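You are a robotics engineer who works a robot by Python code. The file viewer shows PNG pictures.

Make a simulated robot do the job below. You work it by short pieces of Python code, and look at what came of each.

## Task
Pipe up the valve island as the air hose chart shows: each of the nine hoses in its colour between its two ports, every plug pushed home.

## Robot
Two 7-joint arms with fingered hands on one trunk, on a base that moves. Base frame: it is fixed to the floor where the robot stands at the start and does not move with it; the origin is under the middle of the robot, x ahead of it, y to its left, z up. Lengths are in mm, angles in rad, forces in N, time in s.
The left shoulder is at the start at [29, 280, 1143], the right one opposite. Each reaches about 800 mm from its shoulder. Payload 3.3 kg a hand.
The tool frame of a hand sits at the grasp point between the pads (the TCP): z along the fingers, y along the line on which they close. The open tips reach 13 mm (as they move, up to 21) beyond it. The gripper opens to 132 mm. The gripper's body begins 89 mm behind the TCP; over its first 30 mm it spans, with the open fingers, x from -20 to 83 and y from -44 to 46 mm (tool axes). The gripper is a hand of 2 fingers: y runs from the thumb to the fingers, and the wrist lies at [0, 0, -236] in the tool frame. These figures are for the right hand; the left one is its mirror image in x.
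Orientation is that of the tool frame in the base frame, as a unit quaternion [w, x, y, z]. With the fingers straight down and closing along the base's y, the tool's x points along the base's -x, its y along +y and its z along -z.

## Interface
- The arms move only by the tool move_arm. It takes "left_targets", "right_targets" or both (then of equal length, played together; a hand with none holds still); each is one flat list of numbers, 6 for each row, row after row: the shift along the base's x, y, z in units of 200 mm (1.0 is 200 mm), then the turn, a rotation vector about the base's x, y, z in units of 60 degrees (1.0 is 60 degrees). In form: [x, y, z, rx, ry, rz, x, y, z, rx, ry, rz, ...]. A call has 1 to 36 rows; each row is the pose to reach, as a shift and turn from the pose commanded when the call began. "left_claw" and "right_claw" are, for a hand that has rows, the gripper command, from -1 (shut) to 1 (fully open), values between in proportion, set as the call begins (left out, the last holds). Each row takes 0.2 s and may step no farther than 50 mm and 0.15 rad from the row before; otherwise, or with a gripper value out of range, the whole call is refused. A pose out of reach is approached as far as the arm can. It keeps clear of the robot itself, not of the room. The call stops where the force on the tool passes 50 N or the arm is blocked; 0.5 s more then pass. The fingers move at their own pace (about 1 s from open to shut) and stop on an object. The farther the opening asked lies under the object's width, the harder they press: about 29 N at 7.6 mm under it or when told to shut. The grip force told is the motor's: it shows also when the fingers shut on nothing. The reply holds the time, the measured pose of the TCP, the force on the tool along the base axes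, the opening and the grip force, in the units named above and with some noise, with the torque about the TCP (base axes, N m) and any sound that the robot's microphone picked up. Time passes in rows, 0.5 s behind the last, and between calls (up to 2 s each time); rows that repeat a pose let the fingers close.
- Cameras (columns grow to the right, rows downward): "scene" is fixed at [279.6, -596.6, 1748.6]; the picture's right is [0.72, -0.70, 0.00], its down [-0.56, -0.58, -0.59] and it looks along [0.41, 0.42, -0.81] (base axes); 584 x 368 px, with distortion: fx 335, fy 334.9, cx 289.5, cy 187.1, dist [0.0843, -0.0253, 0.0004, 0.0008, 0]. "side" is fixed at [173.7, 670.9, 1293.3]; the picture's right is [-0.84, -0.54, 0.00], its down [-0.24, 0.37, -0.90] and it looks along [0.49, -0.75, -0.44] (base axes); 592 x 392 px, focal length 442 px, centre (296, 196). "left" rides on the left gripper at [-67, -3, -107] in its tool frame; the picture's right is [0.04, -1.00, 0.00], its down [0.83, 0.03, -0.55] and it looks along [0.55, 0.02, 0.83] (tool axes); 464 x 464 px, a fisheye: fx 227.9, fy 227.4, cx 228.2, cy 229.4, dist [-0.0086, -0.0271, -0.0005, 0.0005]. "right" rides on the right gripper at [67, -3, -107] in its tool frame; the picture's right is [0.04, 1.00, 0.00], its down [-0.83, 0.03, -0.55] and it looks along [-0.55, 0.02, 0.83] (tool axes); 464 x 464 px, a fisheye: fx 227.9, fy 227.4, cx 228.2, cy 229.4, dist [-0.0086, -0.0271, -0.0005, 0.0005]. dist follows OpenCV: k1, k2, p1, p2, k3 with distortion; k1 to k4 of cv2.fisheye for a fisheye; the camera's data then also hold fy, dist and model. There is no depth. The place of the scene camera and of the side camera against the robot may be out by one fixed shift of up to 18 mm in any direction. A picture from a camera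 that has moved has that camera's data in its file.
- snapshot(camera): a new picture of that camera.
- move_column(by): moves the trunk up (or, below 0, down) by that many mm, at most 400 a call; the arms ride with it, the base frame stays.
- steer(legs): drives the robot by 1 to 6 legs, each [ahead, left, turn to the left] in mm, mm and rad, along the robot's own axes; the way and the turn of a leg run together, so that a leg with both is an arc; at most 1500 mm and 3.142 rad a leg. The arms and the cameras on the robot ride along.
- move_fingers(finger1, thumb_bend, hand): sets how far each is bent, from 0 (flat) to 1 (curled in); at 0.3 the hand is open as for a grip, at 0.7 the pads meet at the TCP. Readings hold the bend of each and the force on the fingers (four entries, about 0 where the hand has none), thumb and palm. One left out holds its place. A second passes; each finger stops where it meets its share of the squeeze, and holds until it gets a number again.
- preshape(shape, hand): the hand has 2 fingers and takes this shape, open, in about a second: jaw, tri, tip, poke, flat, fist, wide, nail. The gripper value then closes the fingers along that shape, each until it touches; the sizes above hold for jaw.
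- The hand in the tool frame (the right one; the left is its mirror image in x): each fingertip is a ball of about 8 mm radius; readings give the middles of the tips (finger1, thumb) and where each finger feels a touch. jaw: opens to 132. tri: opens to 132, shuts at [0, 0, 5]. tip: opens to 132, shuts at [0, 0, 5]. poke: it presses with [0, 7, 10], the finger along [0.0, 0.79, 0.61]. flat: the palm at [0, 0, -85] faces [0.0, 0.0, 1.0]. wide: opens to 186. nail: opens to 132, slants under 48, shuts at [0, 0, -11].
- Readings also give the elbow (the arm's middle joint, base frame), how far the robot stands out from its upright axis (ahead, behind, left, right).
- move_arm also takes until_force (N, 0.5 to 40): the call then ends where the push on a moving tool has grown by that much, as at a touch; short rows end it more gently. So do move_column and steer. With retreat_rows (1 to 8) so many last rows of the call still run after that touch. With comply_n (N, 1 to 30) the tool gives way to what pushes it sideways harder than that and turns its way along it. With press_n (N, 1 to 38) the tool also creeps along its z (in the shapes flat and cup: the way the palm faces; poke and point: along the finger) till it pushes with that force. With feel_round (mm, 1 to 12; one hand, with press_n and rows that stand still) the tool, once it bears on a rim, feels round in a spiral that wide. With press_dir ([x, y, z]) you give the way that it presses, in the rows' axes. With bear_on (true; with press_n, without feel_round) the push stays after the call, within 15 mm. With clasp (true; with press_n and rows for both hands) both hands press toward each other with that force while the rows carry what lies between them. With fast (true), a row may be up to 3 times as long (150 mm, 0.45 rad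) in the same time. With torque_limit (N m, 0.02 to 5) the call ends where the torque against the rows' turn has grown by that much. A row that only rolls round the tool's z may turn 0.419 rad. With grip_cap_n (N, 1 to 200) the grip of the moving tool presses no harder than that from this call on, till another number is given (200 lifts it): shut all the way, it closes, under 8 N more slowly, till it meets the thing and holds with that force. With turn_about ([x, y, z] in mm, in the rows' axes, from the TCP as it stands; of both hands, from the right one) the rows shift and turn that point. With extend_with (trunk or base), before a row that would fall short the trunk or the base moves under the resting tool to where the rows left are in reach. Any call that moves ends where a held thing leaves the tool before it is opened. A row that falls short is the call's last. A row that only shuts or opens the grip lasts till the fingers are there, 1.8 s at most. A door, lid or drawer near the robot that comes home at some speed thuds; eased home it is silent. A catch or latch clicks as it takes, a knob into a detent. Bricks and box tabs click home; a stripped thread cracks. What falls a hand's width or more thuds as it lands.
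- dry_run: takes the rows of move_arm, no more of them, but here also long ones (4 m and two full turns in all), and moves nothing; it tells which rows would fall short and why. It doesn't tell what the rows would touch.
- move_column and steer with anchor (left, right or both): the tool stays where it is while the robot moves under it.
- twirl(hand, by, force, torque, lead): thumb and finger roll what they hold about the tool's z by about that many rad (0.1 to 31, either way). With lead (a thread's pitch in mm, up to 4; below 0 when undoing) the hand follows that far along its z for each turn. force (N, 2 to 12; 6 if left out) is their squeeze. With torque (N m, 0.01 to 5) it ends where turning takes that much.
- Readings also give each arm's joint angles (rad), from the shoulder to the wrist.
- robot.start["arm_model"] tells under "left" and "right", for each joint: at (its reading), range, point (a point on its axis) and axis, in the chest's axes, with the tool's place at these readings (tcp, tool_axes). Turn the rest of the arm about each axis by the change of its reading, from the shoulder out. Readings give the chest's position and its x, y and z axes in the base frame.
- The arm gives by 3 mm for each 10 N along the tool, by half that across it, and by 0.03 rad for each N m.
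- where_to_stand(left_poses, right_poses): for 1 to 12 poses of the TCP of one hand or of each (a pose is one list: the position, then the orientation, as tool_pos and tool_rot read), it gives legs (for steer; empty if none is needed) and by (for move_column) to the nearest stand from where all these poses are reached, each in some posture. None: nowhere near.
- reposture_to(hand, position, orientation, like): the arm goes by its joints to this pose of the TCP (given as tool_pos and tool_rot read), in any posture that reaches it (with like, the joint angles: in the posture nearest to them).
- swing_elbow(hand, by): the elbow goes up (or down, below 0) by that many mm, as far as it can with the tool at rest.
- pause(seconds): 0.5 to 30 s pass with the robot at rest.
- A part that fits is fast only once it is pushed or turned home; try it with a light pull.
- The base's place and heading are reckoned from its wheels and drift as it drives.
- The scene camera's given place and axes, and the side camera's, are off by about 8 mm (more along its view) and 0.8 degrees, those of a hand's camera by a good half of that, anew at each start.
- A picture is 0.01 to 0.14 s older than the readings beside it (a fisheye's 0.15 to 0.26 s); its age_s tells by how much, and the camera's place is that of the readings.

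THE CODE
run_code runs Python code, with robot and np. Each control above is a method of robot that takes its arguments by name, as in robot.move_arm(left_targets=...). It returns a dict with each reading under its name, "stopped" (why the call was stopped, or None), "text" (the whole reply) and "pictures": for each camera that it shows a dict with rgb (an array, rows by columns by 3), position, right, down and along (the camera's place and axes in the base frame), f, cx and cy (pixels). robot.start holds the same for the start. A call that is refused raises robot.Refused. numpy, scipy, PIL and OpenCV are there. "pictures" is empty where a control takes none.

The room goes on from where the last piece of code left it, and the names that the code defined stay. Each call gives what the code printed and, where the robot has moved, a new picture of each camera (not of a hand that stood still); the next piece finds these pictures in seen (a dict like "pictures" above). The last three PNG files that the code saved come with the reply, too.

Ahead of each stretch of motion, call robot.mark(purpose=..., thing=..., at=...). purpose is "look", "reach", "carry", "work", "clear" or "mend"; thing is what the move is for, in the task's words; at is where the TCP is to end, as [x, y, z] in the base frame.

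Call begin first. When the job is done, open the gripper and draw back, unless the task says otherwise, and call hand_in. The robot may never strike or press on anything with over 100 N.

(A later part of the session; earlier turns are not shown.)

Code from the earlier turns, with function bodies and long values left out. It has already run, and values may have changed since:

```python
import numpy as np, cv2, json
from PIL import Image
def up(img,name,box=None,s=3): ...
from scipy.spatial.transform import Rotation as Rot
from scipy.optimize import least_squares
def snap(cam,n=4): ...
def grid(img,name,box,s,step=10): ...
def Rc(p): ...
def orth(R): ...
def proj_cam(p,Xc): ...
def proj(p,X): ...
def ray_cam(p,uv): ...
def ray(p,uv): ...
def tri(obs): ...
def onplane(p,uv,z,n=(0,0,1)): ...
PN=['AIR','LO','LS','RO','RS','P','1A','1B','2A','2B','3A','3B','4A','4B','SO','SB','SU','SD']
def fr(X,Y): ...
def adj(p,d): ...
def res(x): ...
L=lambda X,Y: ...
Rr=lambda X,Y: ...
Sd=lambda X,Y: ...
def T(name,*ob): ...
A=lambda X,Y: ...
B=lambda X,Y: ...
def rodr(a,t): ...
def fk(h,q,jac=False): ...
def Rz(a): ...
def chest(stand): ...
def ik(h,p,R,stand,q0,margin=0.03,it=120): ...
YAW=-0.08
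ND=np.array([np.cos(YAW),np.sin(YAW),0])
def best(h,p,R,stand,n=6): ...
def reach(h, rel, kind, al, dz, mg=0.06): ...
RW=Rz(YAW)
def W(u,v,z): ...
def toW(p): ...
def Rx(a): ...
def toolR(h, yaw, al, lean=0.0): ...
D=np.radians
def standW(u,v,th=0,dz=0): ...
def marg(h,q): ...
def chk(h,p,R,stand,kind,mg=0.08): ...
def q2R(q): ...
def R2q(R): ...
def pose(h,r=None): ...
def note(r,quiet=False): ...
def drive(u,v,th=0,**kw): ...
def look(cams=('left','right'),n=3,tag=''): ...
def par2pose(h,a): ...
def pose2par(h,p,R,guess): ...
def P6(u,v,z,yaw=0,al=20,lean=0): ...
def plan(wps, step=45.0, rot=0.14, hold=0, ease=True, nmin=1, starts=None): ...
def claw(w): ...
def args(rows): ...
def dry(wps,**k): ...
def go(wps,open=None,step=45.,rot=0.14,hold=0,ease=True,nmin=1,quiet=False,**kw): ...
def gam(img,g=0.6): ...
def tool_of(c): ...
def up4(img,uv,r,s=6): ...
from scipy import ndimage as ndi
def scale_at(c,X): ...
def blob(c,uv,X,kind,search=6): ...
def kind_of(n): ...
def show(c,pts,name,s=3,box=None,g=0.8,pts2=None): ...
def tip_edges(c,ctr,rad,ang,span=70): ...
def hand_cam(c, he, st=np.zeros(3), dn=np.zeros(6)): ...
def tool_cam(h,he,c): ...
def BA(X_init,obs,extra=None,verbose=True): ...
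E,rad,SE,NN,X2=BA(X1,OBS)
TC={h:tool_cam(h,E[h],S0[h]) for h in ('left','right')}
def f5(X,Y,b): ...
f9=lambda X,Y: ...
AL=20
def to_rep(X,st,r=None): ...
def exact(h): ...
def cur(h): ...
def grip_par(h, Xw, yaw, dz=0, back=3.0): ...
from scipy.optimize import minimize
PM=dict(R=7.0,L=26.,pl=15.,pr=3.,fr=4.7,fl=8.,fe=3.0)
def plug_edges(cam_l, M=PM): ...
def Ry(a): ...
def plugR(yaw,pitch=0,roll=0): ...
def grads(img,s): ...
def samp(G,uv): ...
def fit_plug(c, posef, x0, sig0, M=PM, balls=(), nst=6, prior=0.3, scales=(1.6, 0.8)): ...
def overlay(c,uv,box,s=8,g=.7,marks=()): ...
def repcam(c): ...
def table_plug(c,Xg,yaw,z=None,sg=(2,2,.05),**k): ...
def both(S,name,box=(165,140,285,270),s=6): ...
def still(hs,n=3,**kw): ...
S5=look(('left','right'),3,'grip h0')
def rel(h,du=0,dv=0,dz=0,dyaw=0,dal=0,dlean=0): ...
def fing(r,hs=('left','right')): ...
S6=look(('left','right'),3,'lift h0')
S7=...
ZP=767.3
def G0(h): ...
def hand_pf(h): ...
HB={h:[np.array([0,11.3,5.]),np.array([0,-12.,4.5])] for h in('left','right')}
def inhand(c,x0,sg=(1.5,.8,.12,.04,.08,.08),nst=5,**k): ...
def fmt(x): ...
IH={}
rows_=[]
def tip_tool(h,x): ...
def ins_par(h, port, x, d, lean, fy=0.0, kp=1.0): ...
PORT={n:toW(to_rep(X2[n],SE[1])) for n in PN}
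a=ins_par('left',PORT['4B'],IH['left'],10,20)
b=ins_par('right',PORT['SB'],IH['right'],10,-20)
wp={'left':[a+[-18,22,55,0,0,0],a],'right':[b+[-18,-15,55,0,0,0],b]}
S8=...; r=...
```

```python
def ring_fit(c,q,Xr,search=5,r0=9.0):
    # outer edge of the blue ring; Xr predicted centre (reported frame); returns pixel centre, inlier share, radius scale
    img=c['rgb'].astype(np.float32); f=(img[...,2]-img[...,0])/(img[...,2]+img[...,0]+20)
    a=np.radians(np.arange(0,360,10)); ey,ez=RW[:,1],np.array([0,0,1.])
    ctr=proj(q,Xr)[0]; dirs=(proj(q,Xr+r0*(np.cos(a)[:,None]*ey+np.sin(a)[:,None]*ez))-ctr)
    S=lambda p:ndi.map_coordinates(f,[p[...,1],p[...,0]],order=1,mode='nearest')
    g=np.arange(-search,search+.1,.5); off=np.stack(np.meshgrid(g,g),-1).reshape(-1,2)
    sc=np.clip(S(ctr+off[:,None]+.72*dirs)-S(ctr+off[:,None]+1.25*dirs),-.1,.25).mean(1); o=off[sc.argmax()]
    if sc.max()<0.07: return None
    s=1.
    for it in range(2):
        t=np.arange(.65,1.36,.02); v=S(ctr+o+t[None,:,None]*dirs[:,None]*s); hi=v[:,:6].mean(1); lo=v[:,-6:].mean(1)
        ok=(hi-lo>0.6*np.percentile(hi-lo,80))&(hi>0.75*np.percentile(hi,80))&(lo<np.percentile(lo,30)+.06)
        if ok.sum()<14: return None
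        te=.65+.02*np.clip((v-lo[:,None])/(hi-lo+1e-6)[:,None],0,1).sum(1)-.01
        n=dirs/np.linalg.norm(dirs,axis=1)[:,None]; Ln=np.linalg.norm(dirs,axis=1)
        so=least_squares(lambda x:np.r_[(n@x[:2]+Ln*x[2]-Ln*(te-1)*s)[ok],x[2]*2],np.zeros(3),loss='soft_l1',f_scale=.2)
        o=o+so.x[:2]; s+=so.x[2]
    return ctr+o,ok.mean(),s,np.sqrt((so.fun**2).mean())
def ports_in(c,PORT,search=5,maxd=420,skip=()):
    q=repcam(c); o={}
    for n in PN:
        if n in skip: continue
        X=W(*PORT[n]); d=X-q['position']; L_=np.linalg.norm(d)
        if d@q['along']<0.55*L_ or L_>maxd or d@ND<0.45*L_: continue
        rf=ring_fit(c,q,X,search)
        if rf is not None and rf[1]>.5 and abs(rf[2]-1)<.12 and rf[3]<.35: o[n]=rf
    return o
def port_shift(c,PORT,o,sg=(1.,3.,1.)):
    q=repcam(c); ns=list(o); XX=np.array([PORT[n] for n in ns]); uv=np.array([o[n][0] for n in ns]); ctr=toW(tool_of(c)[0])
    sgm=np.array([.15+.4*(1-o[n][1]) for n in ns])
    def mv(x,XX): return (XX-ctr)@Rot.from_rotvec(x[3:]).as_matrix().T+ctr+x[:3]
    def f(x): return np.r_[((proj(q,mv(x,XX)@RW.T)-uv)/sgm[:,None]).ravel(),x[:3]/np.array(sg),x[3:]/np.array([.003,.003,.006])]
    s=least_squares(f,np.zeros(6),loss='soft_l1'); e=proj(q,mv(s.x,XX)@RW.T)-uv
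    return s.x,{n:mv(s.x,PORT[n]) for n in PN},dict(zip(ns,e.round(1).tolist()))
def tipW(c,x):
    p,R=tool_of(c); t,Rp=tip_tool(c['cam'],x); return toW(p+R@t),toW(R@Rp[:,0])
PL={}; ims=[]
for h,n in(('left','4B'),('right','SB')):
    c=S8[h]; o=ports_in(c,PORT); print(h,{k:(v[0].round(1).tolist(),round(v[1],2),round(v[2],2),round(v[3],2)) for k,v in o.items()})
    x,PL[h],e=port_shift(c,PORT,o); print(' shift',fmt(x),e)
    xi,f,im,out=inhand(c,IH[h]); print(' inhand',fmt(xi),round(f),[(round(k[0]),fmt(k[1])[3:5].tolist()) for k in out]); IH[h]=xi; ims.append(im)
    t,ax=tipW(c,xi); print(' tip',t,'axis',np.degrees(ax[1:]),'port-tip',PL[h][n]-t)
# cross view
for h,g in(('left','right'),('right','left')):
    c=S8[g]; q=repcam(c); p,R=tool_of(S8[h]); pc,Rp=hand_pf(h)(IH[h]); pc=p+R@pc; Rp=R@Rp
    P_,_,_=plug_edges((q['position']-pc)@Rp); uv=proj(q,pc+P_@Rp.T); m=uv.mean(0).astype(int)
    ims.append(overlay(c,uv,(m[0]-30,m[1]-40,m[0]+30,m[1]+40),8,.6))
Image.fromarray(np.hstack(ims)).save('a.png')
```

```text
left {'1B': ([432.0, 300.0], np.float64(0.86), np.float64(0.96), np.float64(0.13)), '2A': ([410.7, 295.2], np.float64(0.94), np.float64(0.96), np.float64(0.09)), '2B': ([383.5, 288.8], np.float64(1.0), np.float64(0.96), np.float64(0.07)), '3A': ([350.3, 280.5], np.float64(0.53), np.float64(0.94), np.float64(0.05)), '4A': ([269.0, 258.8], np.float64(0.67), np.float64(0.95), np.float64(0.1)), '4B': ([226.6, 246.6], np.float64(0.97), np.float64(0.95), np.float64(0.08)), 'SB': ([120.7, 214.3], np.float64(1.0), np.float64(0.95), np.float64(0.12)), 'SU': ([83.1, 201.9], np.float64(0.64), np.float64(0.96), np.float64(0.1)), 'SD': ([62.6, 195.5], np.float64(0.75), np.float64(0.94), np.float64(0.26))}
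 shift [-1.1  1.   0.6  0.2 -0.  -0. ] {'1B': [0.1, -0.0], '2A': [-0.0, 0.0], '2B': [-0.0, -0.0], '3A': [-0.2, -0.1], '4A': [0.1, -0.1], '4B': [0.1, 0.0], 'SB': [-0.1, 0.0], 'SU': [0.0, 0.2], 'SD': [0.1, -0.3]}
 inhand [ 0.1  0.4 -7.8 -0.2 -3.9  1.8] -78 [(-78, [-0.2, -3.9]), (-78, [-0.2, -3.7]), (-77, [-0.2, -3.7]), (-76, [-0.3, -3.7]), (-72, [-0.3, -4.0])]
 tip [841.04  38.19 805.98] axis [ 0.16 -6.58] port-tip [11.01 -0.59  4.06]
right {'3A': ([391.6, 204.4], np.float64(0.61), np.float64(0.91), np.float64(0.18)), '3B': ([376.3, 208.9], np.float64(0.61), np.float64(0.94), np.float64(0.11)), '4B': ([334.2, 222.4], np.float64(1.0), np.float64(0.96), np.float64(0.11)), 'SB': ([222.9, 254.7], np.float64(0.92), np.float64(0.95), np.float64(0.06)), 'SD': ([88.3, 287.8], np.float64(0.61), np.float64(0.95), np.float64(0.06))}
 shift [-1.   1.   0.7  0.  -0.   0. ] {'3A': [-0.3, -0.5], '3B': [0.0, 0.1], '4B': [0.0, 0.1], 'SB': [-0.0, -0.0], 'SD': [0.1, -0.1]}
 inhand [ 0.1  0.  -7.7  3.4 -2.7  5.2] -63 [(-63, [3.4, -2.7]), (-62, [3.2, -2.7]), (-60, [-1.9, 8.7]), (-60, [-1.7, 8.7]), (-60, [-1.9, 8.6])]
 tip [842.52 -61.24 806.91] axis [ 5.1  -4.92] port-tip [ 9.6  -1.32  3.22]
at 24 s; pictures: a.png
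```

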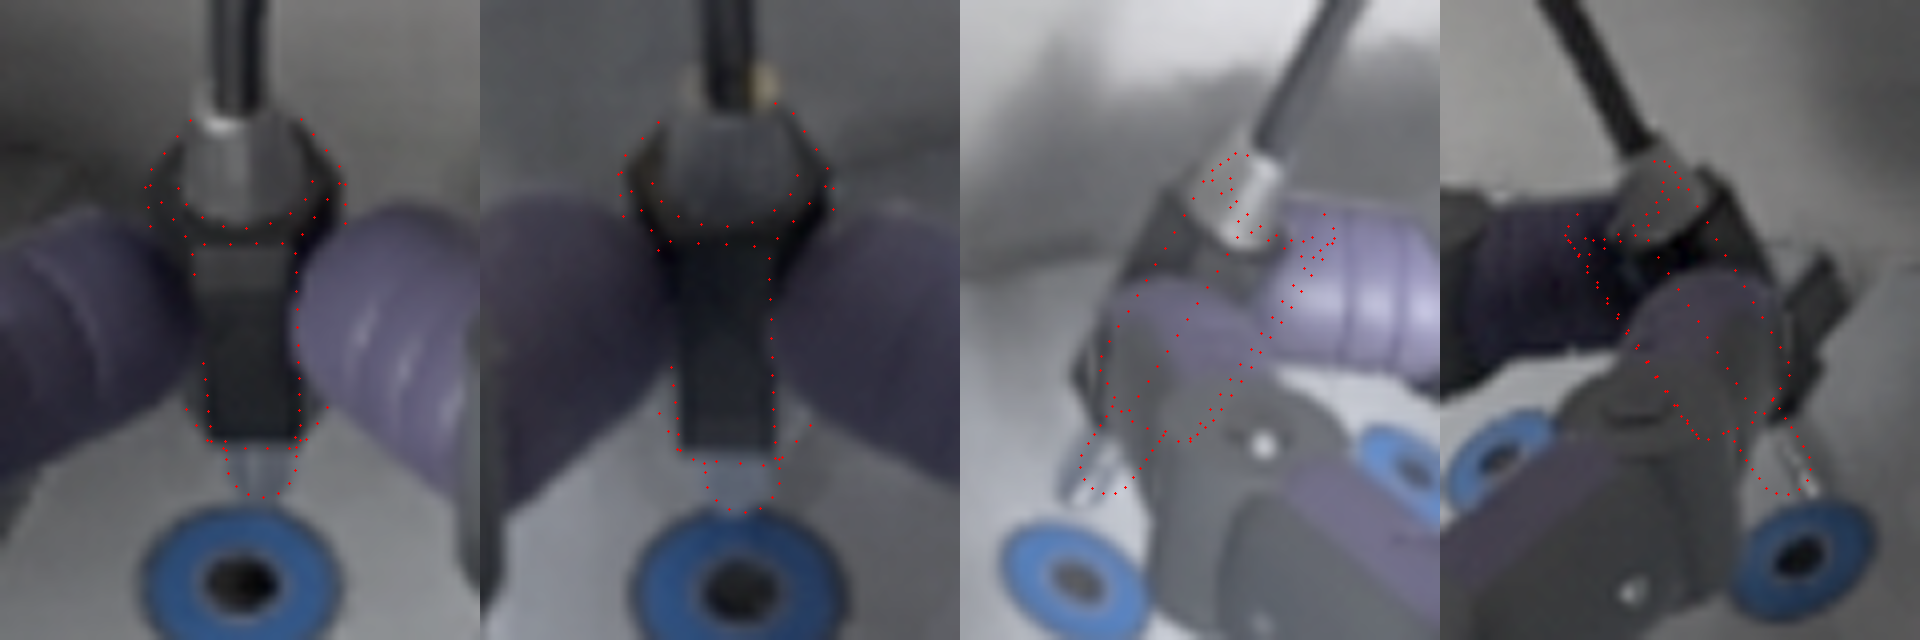

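```python
FING=[[(0,11.2,5),(0,27,-12),(0,42,-42),(0,35,-85)],[(0,-11.8,4.5),(0,-22.5,-16),(0,-43,-43),(0,-35,-85)]]
def finger_balls():
    out=[]
    for F_ in FING:
        F_=np.array(F_,float)
        for a,b,r0,r1 in zip(F_[:-1],F_[1:],(8.3,10.5,11.5),(10.5,11.5,12)):
            for t in np.linspace(0,1,8): out.append(np.r_[a+(b-a)*t,r0+(r1-r0)*t])
    return np.array(out)
FB=finger_balls()
def fit_multi(cs,posef,x0,sig0,balls=None,nst=6,prior=0.3,scales=(1.6,0.8),M=None,seeds=None):
    M=M or PM; x0=np.array(x0,float); sig0=np.array(sig0,float); rs=np.random.default_rng(1)
    def pts(c,x):
        p,R=posef(x); P,T_,Wt=plug_edges((c['position']-p)@R,M)
        if balls is not None:
            d=p+P@R.T-c['position']; L_=np.linalg.norm(d,axis=1); d/=L_[:,None]; b=balls[:,:3]-c['position']; al=d@b.T
            k=~(((b**2).sum(1)[None]-al**2<balls[:,3]**2)&(al<L_[:,None]+4)).any(1); P,T_,Wt=P[k],T_[k],Wt[k]
        return P,T_,Wt
    G=[[grads(c['rgb'],s) for c in cs] for s in scales]
    def cost(y,PP,g,base=0.):
        p,R=posef(x0+y*sig0); tot=prior*(y**2).sum()
        for c,(P,T_,Wt),gg in zip(cs,PP,g):
            if len(P)<2: continue
            u=proj(c,np.vstack([p+P@R.T,p+(P+.3*T_)@R.T])); uv=u[:len(P)]; t=u[len(P):]-uv; t/=np.linalg.norm(t,axis=1)[:,None]+1e-9
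            m=np.sqrt(((samp(gg[0],uv)*(-t[:,1:])+samp(gg[1],uv)*t[:,:1])**2).mean(1)); tot-=(Wt*(np.log1p(m/4)-base)).sum()
        return tot
    out=[]; starts=[np.zeros(len(x0))]+[(np.array(s)-x0)/sig0 for s in (seeds or [])]+[rs.normal(0,.7,len(x0)) for _ in range(nst-1)]
    for y in starts:
        for g in G:
            PP=[pts(c,x0+y*sig0) for c in cs]
            y=minimize(cost,y,args=(PP,g),method='Nelder-Mead',options=dict(initial_simplex=np.vstack([y,y+.3*np.eye(len(y))]),xatol=.01,fatol=.02,maxfev=500)).x
        out.append((cost(y,[pts(c,x0+y*sig0) for c in cs],G[-1],.6),x0+y*sig0))
    out.sort(key=lambda a:a[0]); f,x=out[0]; p,R=posef(x)
    return x,f,[proj(c,p+pts(c,x)[0]@R.T) for c in cs],out
def cam_in_tool(c,ch):
    # camera c expressed in the tool frame of picture ch's hand
    q=repcam(c); p,R=tool_of(ch); q['position']=(q['position']-p)@R; q['right'],q['down'],q['along']=Rc(q)@R; return q
def crop(c,uv,s=7,g=.6): m=uv.mean(0).astype(int); m=np.clip(m,41,420); return overlay(c,uv,(m[0]-30,m[1]-38,m[0]+30,m[1]+42),s,g)
ims=[]
for h,g,n in(('left','right','4B'),('right','left','SB')):
    cs=[cam_in_tool(S8[h],S8[h]),cam_in_tool(S8[g],S8[h])]
    x0=IH[h]+[2.5,0,-1.7,0,0,0]; x0[3:]=0
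    x,f,uvs,out=fit_multi(cs,hand_pf(h),x0,(1.5,.8,1,.04,.08,.08),FB,nst=8); print(h,fmt(x),round(f),[(round(k[0]),fmt(k[1]).tolist()) for k in out[1:4]])
    ims+= [crop(c,uv,8) for c,uv in zip(cs,uvs)]; t,ax=tipW(S8[h],x); print(' tip',t,'axis',np.degrees(ax[1:]),'port-tip',PL[h][n]-t); IH[h]=x
Image.fromarray(np.hstack(ims)).save('a.png')
ims=[]
for h,g,box in(('left','right',(320,150,440,270)),('right','left',(30,150,150,270))):
    q=cam_in_tool(S8[g],S8[h]); sx=1 if h=='right' else -1; pts=[]
    for b in ([0,11.2,5],[0,-11.8,4.5]):
        w=np.array(b)-q['position']; w/=np.linalg.norm(w); e1=np.cross(w,[0,0,1]); e1/=np.linalg.norm(e1); e2=np.cross(w,e1)
        pts+=[b+8*(np.cos(a)*e1+np.sin(a)*e2) for a in np.arange(0,6.28,.2)]
    ims.append(overlay(S8[g],proj(q,np.array(pts)),box,7,.6))
Image.fromarray(np.hstack(ims)).save('b.png')
```

```text
left [  3.4   0.  -10.3  -0.   -1.9  -1.6] -95 [(-95, [3.5, 0.1, -10.3, -0.0, -2.1, -0.3]), (-95, [3.4, 0.1, -10.3, -0.1, -2.1, 1.2]), (-94, [3.5, 0.2, -10.3, -0.1, -2.2, 2.2])]
 tip [844.32  37.51 804.34] axis [ 1.02 -4.81] port-tip [7.74 0.08 5.69]
right [  3.4  -0.1 -10.8   2.9  -0.6   1.7] -84 [(-84, [3.3, -0.1, -10.8, 2.7, -0.4, 2.6]), (-84, [3.3, -0.1, -10.8, 2.8, -0.4, 2.0]), (-84, [3.4, -0.1, -10.8, 2.8, -0.5, 1.3])]
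 tip [845.66 -60.71 804.6 ] axis [ 3.87 -3.1 ] port-tip [ 6.45 -1.85  5.53]
at 24 s; pictures: a.png, b.png
```

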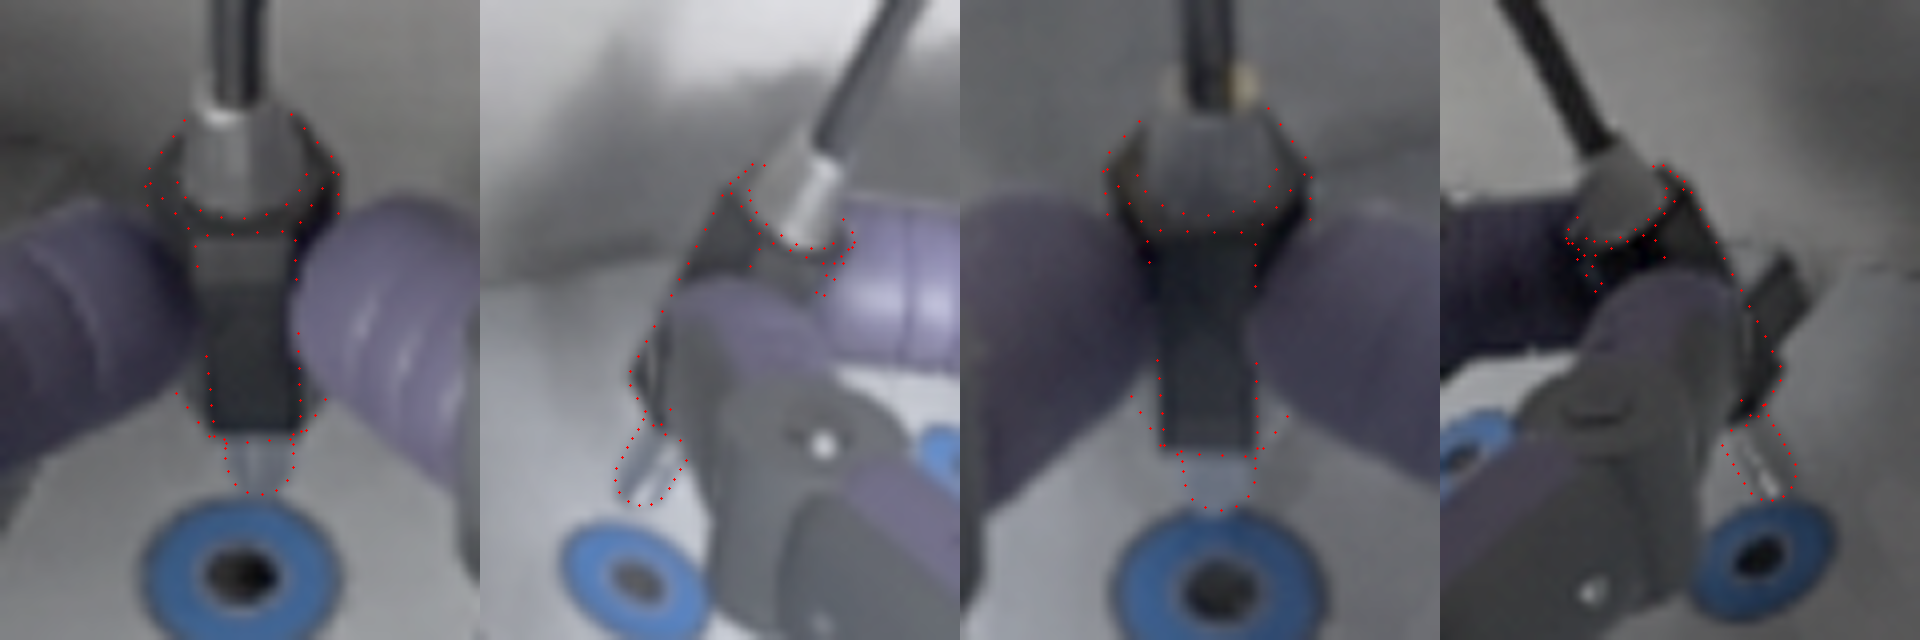

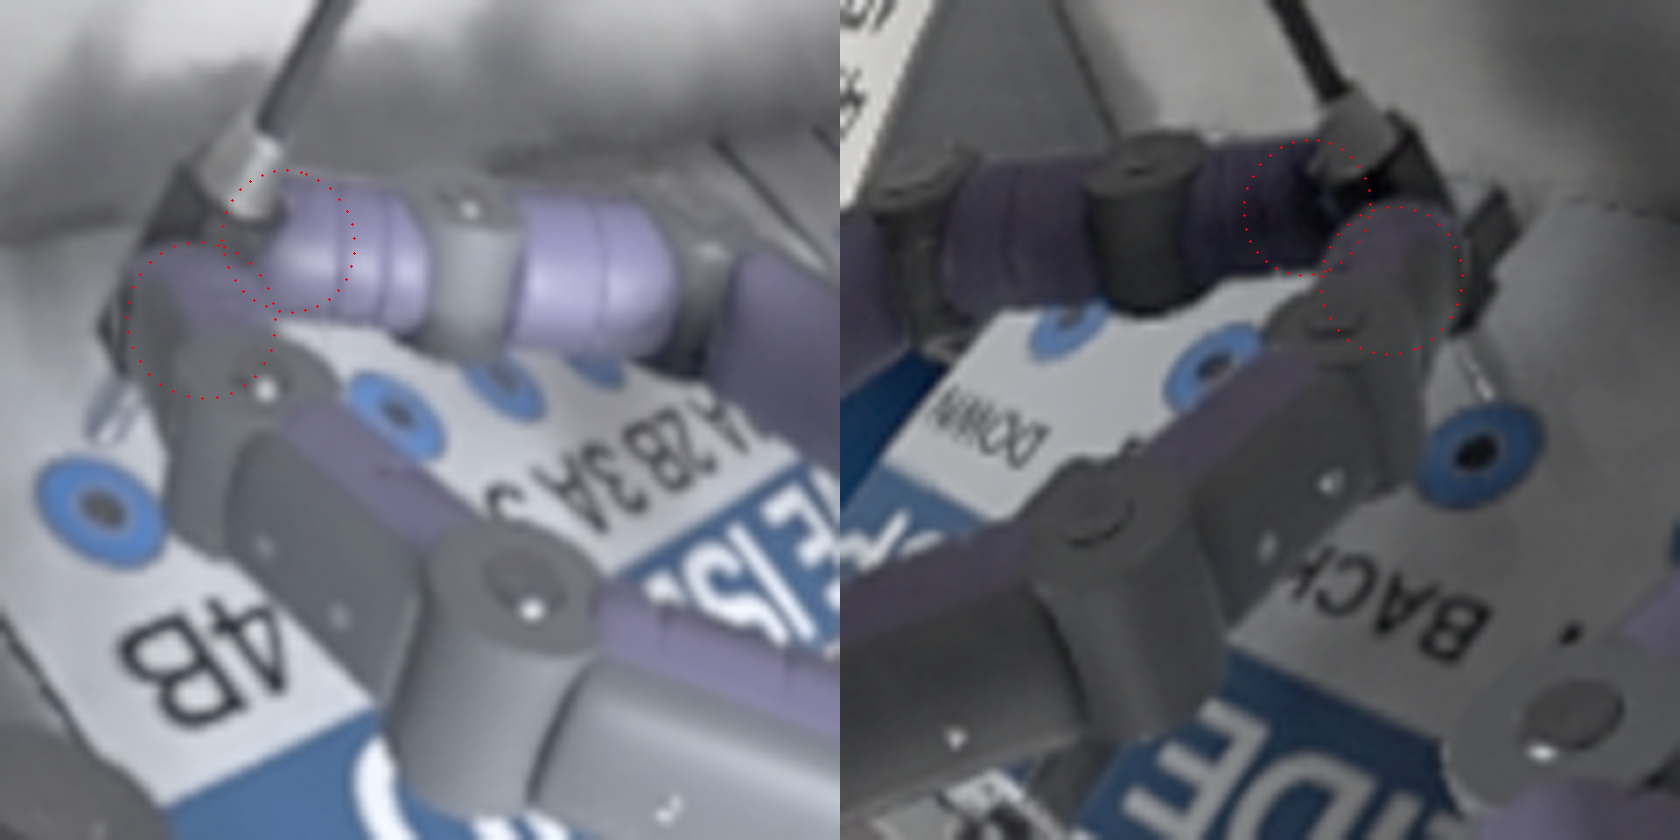

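```python
a=ins_par('left',PL['left']['4B'],IH['left'],3,20); b=ins_par('right',PL['right']['SB'],IH['right'],3,-20); print(fmt(a),fmt(b),fmt(cur('left')),fmt(cur('right')))
robot.mark(purpose='carry',thing='black hose to 4B and SLIDE: BACK',at=W(*a[:3]).round().tolist())
r=go({'left':[a],'right':[b]},step=6,rot=.06,hold=1); fing(r)
def measure(S,jobs,cross=True,name='a.png',sg=(1.2,.8,.5,.04,.08,.08),nst=5):
    ims=[]; res={}
    for h,n in jobs.items():
        g='left' if h=='right' else 'right'
        o=ports_in(S[h],PORT); sh,PL[h],e=port_shift(S[h],PORT,o)
        cs=[cam_in_tool(S[h],S[h])]+([cam_in_tool(S[g],S[h])] if cross else [])
        x,f,uvs,out=fit_multi(cs,hand_pf(h),IH[h],sg,FB,nst=nst); IH[h]=x
        t,ax=tipW(S[h],x); res[h]=PL[h][n]-t
        print(h,n,'shift',fmt(sh),list(o),'maxres',max([0]+[np.abs(v).max() for v in e.values()]))
        print('   inhand',fmt(x),round(f),[(round(k[0]),fmt(k[1])[3:5].tolist()) for k in out[1:]]); print('   port-tip',res[h].round(1),'axis',np.degrees(ax[1:]).round(1))
        p,R=tool_of(S[h])
        for c,uv in zip(cs,uvs):
            if len(uv)<3: continue
            m=np.clip(uv.mean(0).astype(int),41,410); ims.append(overlay(c,uv,(m[0]-30,m[1]-35,m[0]+30,m[1]+50),8,.6,marks=proj(c,(W(*PL[h][n])-p)@R)))
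    Image.fromarray(np.hstack(ims)).save(name); return res
S9=look(('left','right'),4,'pre2 h0'); measure(S9,{'left':'4B','right':'SB'})
```

```text
[815.3  41.1 819.6   0.   21.9  20. ] [815.6 -66.  820.4  -3.1  19.5 -20. ] [811.5  40.4 816.7   2.8  16.8  19.8] [813.1 -66.5 816.6  -0.3  16.2 -20.2]
t 24.6 stopped: None base [282.5, -14.4, -0.08] chest z 1144.3
  left W [816.4  39.8 818.4] F [ 0.6  0.1 -1.1] T [-0.01, -0.02, 0.02] open 7.6 gf 4.5 q [ 1.76  0.09 -2.1   1.35 -0.67 -0.04  1.4 ]
  right W [815.6 -67.8 820. ] F [ 0.7 -0.1 -0.6] T [-0.01, -0.01, 0.01] open 7.1 gf 5.5 q [ 1.79  0.2  -2.14  1.42 -0.66 -0.01  1.4 ]
  >> ["left joints allow a turn about the tool's z of: [4.712, -2.967]", "right joints allow a turn about the tool's z of: [2.443, -4.538]"]
  left ff [3.7, 0.1, 0.1, 0.0, 3.6, 0.1] tips [[-0.5, 11.3, 5.6], [0.8, -11.8, 3.4]] touch [[-1.9, 5.9, 8.1], [-0.6, -6.5, 6.8]] meanF None
  right ff [3.6, 0.1, 0.0, 0.1, 3.7, 0.0] tips [[-0.3, 9.8, 5.7], [0.4, -11.6, 5.7]] touch [[1.0, 5.9, 7.8], [0.5, -5.5, 8.0]] meanF None
left 4B shift [-0.  -0.2 -0.4  0.1  0.   0. ] ['1B', '2A', '2B', '3A', '4B', 'SB', 'SU'] maxres 0.1
   inhand [ 1.8  0.4 -8.2  0.1 -1.3  2.2] -53 [(-49, [0.1, -1.2]), (-48, [0.3, -1.5]), (-48, [-0.1, -3.9]), (-47, [0.4, 4.3])]
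   port-tip [ 5.  -0.7 -1.8] axis [0.3 0.2]
right SB shift [-0.3  1.6  1.3  0.  -0.   0.1] ['3B', '4B', 'SB'] maxres 0.1
   inhand [  3.3  -0.3 -11.5   2.1  -0.9  -1. ] -81 [(-81, [2.0, -1.1]), (-81, [2.2, -1.4]), (-68, [3.2, 4.2]), (-68, [3.2, 4.4])]
   port-tip [3.2 0.6 0.4] axis [-0.6 -0.8]
at 25 s; pictures: scene, right, left, side, a.png
```

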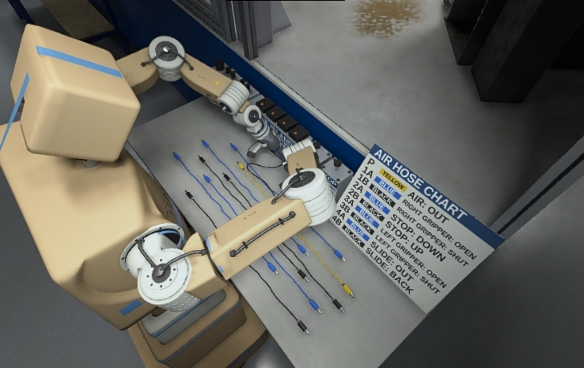

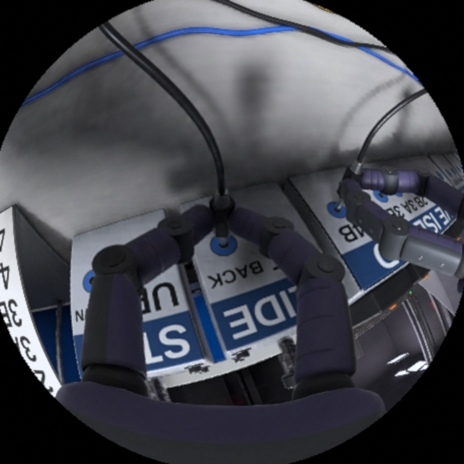

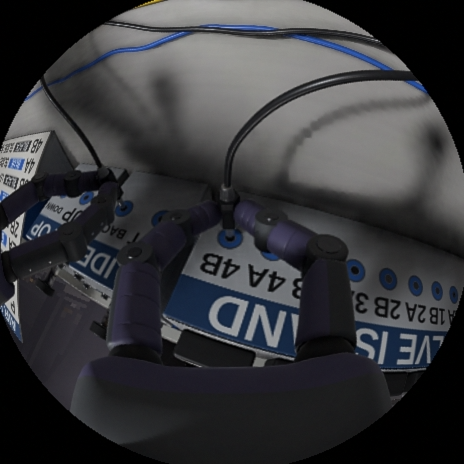

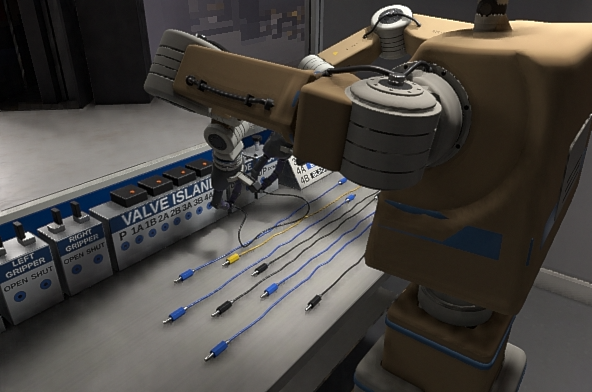

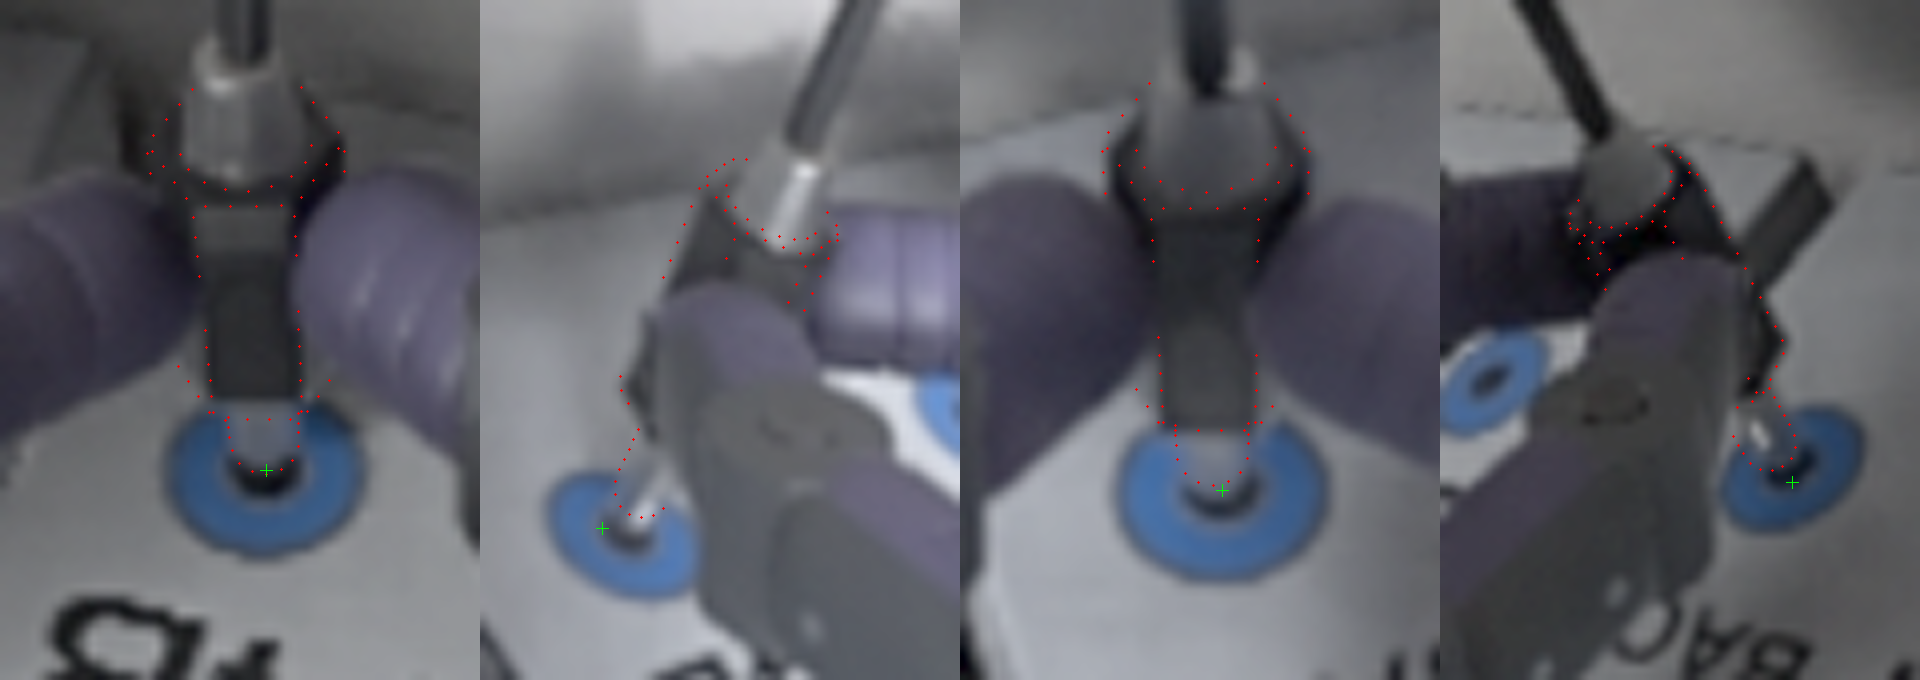

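```python
def port_T(c,x):
    # rigid map (base frame) from the port model to this picture's reported frame
    ctr=tool_of(c)[0]; R=RW@Rot.from_rotvec(x[3:]).as_matrix()@RW.T; return R,ctr+RW@x[:3]-R@ctr
def cross_cam(cg,xg,ch,xh):
    q=repcam(cg); Rg,tg=port_T(cg,xg); Rh,th=port_T(ch,xh); R=Rh@Rg.T; t=th-R@tg
    pos=R@q['position']+t; ax=Rc(q)@R.T; p,Rt=tool_of(ch); q['position']=(pos-p)@Rt; q['right'],q['down'],q['along']=ax@Rt; return q
def measure(S,jobs,cross=True,name='a.png',sg=(1.2,.8,.5,.04,.08,.08),nst=5,x0=None,skip=(),search=5):
    ims=[]; res={}; sh={}
    for h in (('left','right') if cross else jobs):
        o=ports_in(S[h],PORT,search,skip=skip); sh[h],PL[h],e=port_shift(S[h],PORT,o,(1.5,3,1.2)); S[h]['ports']=o
        print(h,'shift',fmt(sh[h]),list(o),'maxres',max([0]+[np.abs(v).max() for v in e.values()]))
    for h,n in jobs.items():
        g='left' if h=='right' else 'right'
        cs=[cam_in_tool(S[h],S[h])]+([cross_cam(S[g],sh[g],S[h],sh[h])] if cross else [])
        xs=IH[h] if x0 is None else np.array(x0,float)
        x,f,uvs,out=fit_multi(cs,hand_pf(h),xs,sg,FB,nst=nst); IH[h]=x
        t,ax=tipW(S[h],x); res[h]=PL[h][n]-t
        print(h,n,'inhand',fmt(x),round(f),[(round(k[0]),fmt(k[1])[2:5].tolist()) for k in out[1:]]); print('   port-tip',res[h].round(1),'axis',np.degrees(ax[1:]).round(1))
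        p,R=tool_of(S[h])
        for c,uv in zip(cs,uvs):
            if len(uv)<3: continue
            m=np.clip(uv.mean(0).astype(int),41,410); ims.append(overlay(c,uv,(m[0]-30,m[1]-35,m[0]+30,m[1]+50),8,.6,marks=proj(c,(W(*PL[h][n])-p)@R)))
    Image.fromarray(np.hstack(ims)).save(name); return res
XN=[3.3,0,-10.3,0,0,0]
measure(S8,{'left':'4B','right':'SB'},x0=XN,name='b.png',sg=(1.2,.8,1,.04,.08,.08))
measure(S9,{'left':'4B','right':'SB'},x0=XN,sg=(1.2,.8,1,.04,.08,.08))
```

```text
left shift [-1.1  1.   0.6  0.2 -0.  -0. ] ['1B', '2A', '2B', '3A', '4A', '4B', 'SB', 'SU', 'SD'] maxres 0.3
right shift [-1.   1.   0.7  0.  -0.   0. ] ['3A', '3B', '4B', 'SB', 'SD'] maxres 0.5
left 4B inhand [  3.5   0.2 -10.4  -0.2  -2.    1.9] -96 [(-96, [-10.4, -0.2, -2.1]), (-95, [-10.4, -0.1, -2.0]), (-95, [-10.4, -0.1, -2.1]), (-95, [-10.4, -0.2, -2.0])]
   port-tip [7.7 0.1 5.9] axis [ 0.8 -4.9]
right SB inhand [  3.4  -0.1 -10.6   2.6  -0.7   2. ] -86 [(-86, [-10.5, 2.7, -0.6]), (-86, [-10.5, 2.7, -0.6]), (-85, [-10.6, 2.6, -0.5]), (-85, [-10.5, 2.9, -0.5])]
   port-tip [ 6.4 -1.7  5.4] axis [ 3.7 -3.3]
left shift [-0.  -0.2 -0.4  0.1  0.   0. ] ['1B', '2A', '2B', '3A', '4B', 'SB', 'SU'] maxres 0.1
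right shift [-0.4  1.6  1.3  0.  -0.   0. ] ['3B', '4B', 'SB'] maxres 0.1
left 4B inhand [  3.4   0.4 -10.    0.   -1.9   4.8] -80 [(-80, [-10.0, 0.2, -1.8]), (-79, [-10.1, -0.3, -2.5]), (-79, [-10.1, 0.2, -1.9]), (-78, [-9.9, -0.0, -1.7])]
   port-tip [ 3.3 -0.   0.2] axis [ 0.1 -0.3]
right SB inhand [  3.9  -0.3 -11.2   1.8  -1.7  -0.2] -87 [(-87, [-11.1, 2.4, -1.8]), (-87, [-11.1, 2.3, -2.0]), (-86, [-11.2, 1.8, -2.2]), (-86, [-11.1, 1.7, -1.2])]
   port-tip [2.5 0.7 0.5] axis [-0.6 -1.6]
at 25 s; pictures: b.png, a.png
```

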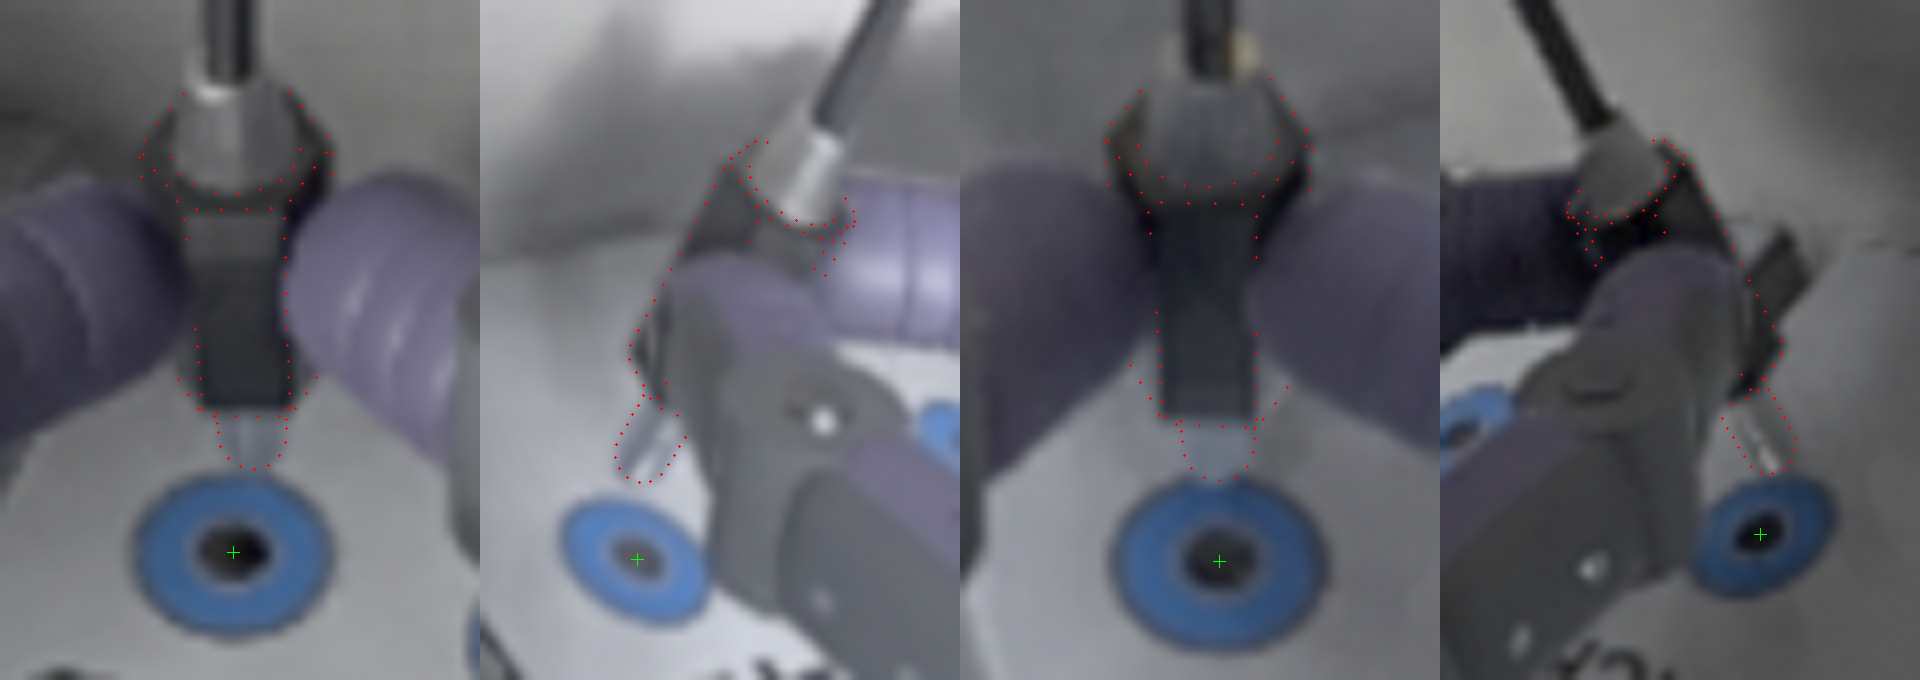

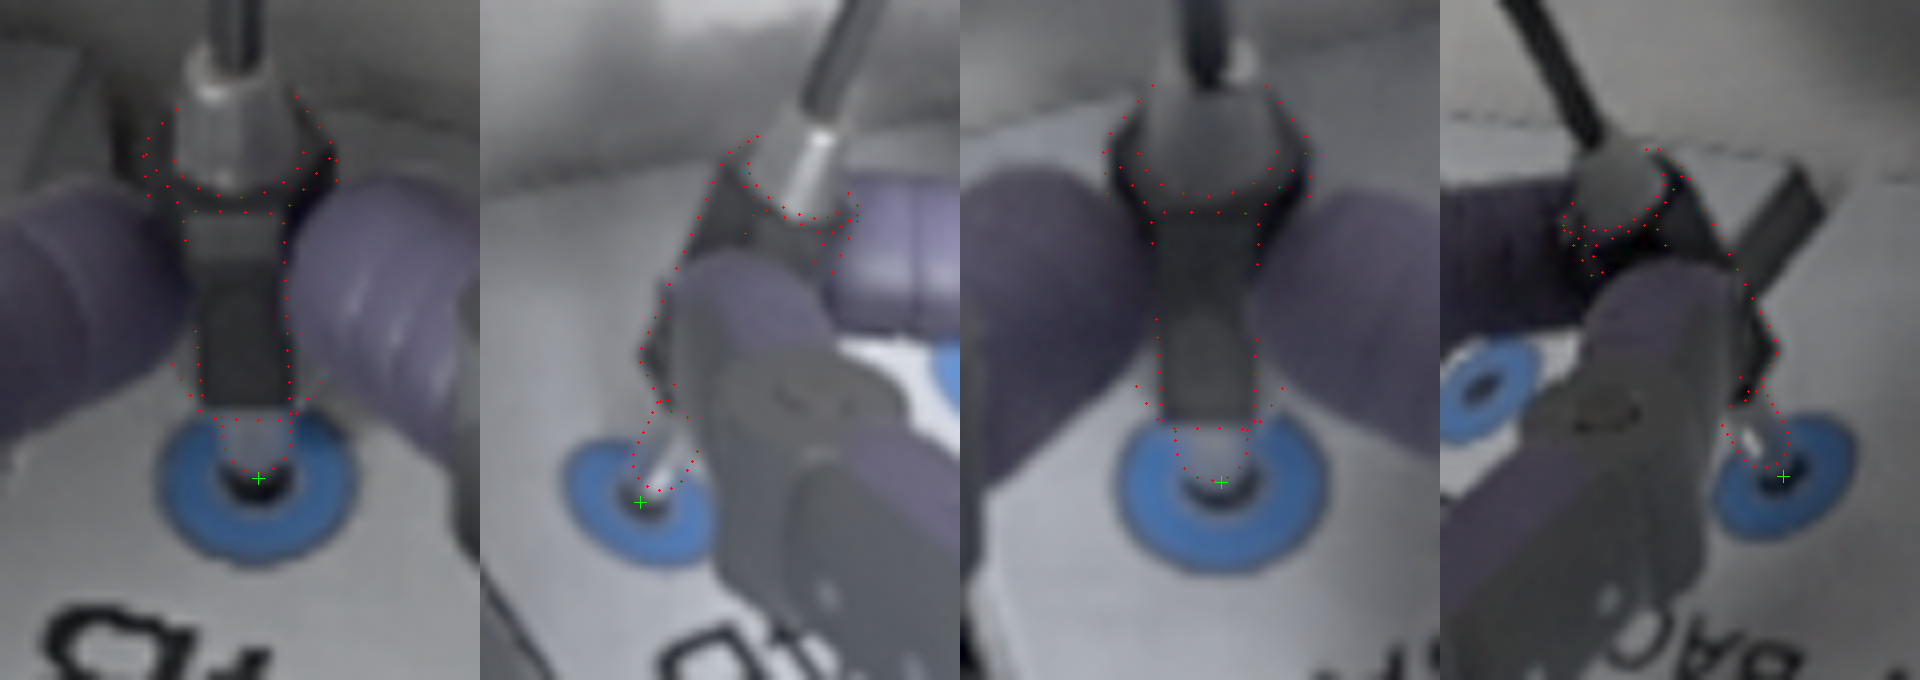

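```python
def lin(d,n,hold=0):
    # d: {hand:(du,dv,dz)} straight rows
    a={}
    for h,v in d.items():
        v=W(*v)/200; rows=[np.r_[v*(k+1)/n,0,0,0] for k in range(n)]; rows+=[rows[-1]]*hold; a[h+'_targets']=[float(x) for x in np.ravel(rows)]
    return a
robot.mark(purpose='work',thing='black hose plug into 4B',at=(exact('left')[0]+W(19,0,0)).round().tolist())
r=note(robot.move_arm(**lin({'left':(19,0,.2)},9),until_force=3)); fing(r)
S10=look(('left','right'),4,'ins h0'); measure(S10,{'left':'4B'},sg=(2,.8,.5,.04,.08,.08))
```

```text
t 26.3 stopped: stopped in row 6 (left hand): the force on the tool changed by as much as was asked; the commanded pose now lies on the row's line, as far along as the tool got base [282.5, -14.3, -0.08] chest z 1144.3
  left W [824.   39.9 817. ] F [1.4 1.1 1.1] T [-0.04, 0.02, 0.0] open 7.4 gf 5.4 q [ 1.75  0.08 -2.1   1.31 -0.67 -0.02  1.38]
  right W [815.4 -67.6 819.8] F [ 0.2  0.  -0.6] T [-0.02, 0.03, 0.0] open 3.8 gf 8.4 q [ 1.79  0.2  -2.14  1.42 -0.66 -0.01  1.4 ]
  >> ["left joints allow a turn about the tool's z of: [4.712, -3.142]", "stopped in row 6 (left hand): the force on the tool changed by as much as was asked; the commanded pose now lies on the row's line, as far along as the tool got"]
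  left ff [3.0, 0.0, 0.1, 0.0, 3.3, 0.0] tips [[-0.2, 10.3, 5.1], [0.1, -11.3, 3.9]] touch [[-1.5, 4.9, 8.2], [-1.1, -6.3, 6.6]] meanF None
  right ff [0.0, 0.1, 0.0, 0.0, 0.1, 0.1] tips [[0.4, 5.4, 2.8], [0.0, -8.0, 3.4]] touch None meanF None
left shift [ 0.   0.8  0.8  0.2 -0.   0. ] ['2A', '2B', '3A', '4B', 'SO', 'SB'] maxres 0.2
right shift [-1.3  1.5  1.7 -0.1 -0.  -0.1] ['4B', 'SB', 'SD'] maxres 0.2
left 4B inhand [  2.    0.6 -11.4   0.8   3.    6.9] -72 [(-70, [-11.2, 0.4, 2.0]), (-70, [-11.4, 0.4, 2.2]), (-70, [-11.2, 0.4, 1.9]), (-69, [-11.3, 0.5, 2.1])]
   port-tip [-3.1 -0.6 -0.2] axis [2.6 4. ]
at 26 s; pictures: scene, left, side, a.png
```

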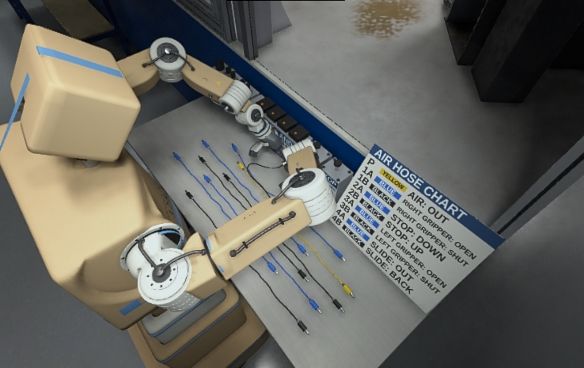

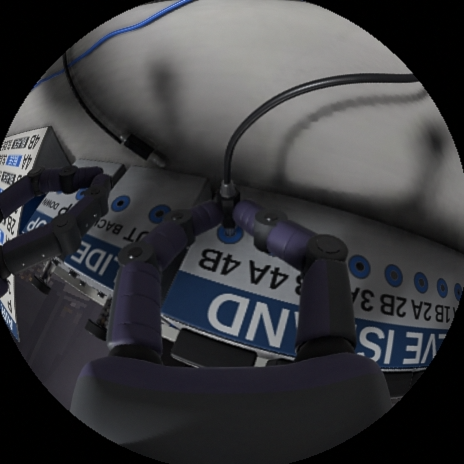

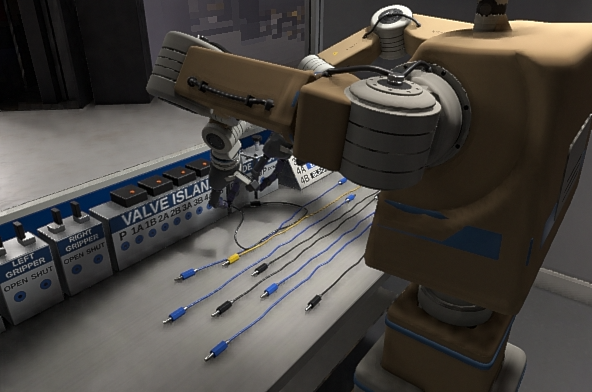

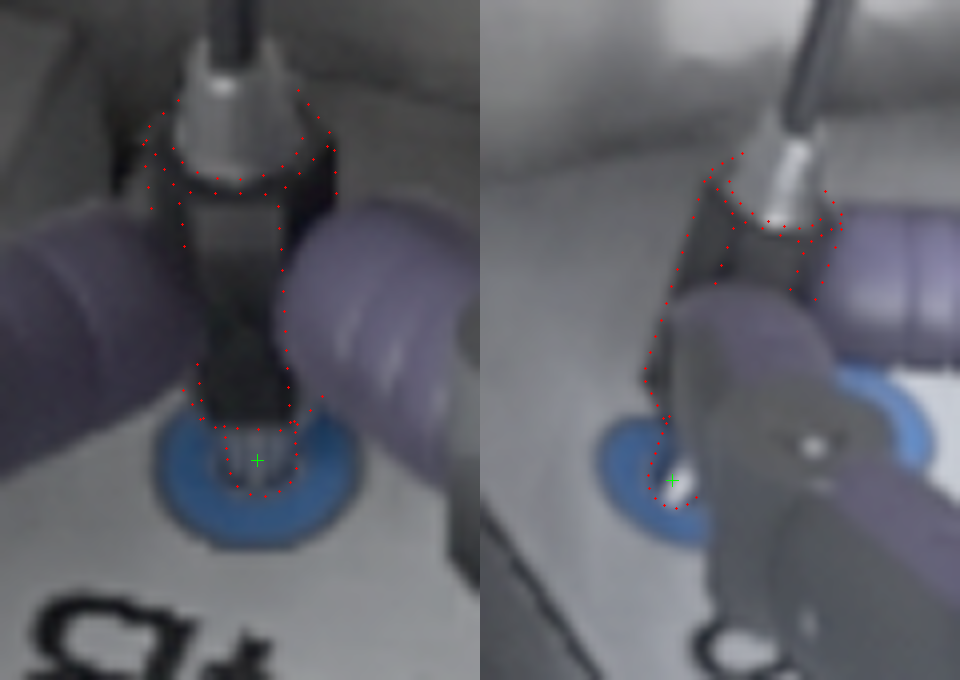

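```python
Image.fromarray(np.hstack([overlay(S10['left'],[],(60,70,260,270),4,.6),overlay(S10['right'],[],(130,60,390,260),4,.7)])).save('a.png')
S10.update(look(('side',),4,'ins h0'))
def model_cam(c,x=None):
    # camera in the frame of the port model PORT (base axes)
    if x is None: x=port_shift(c,PORT,c.get('ports') or ports_in(c,PORT),(1.5,3,1.2))[0]
    q=repcam(c); R,t=port_T(c,x); q['position']=R.T@(q['position']-t); q['right'],q['down'],q['along']=Rc(q)@R; return q
ql,qr=model_cam(S10['left']),model_cam(S10['right'])
print(toW(onplane(ql,(139,147),766)[0]),toW(onplane(ql,(163,163),766)[0])); print(PORT['4B'])
```

```text
[825.04 -61.09 766.  ] [840.58 -39.25 766.  ]
[853.12  36.61 809.45]
at 26 s; pictures: a.png
```

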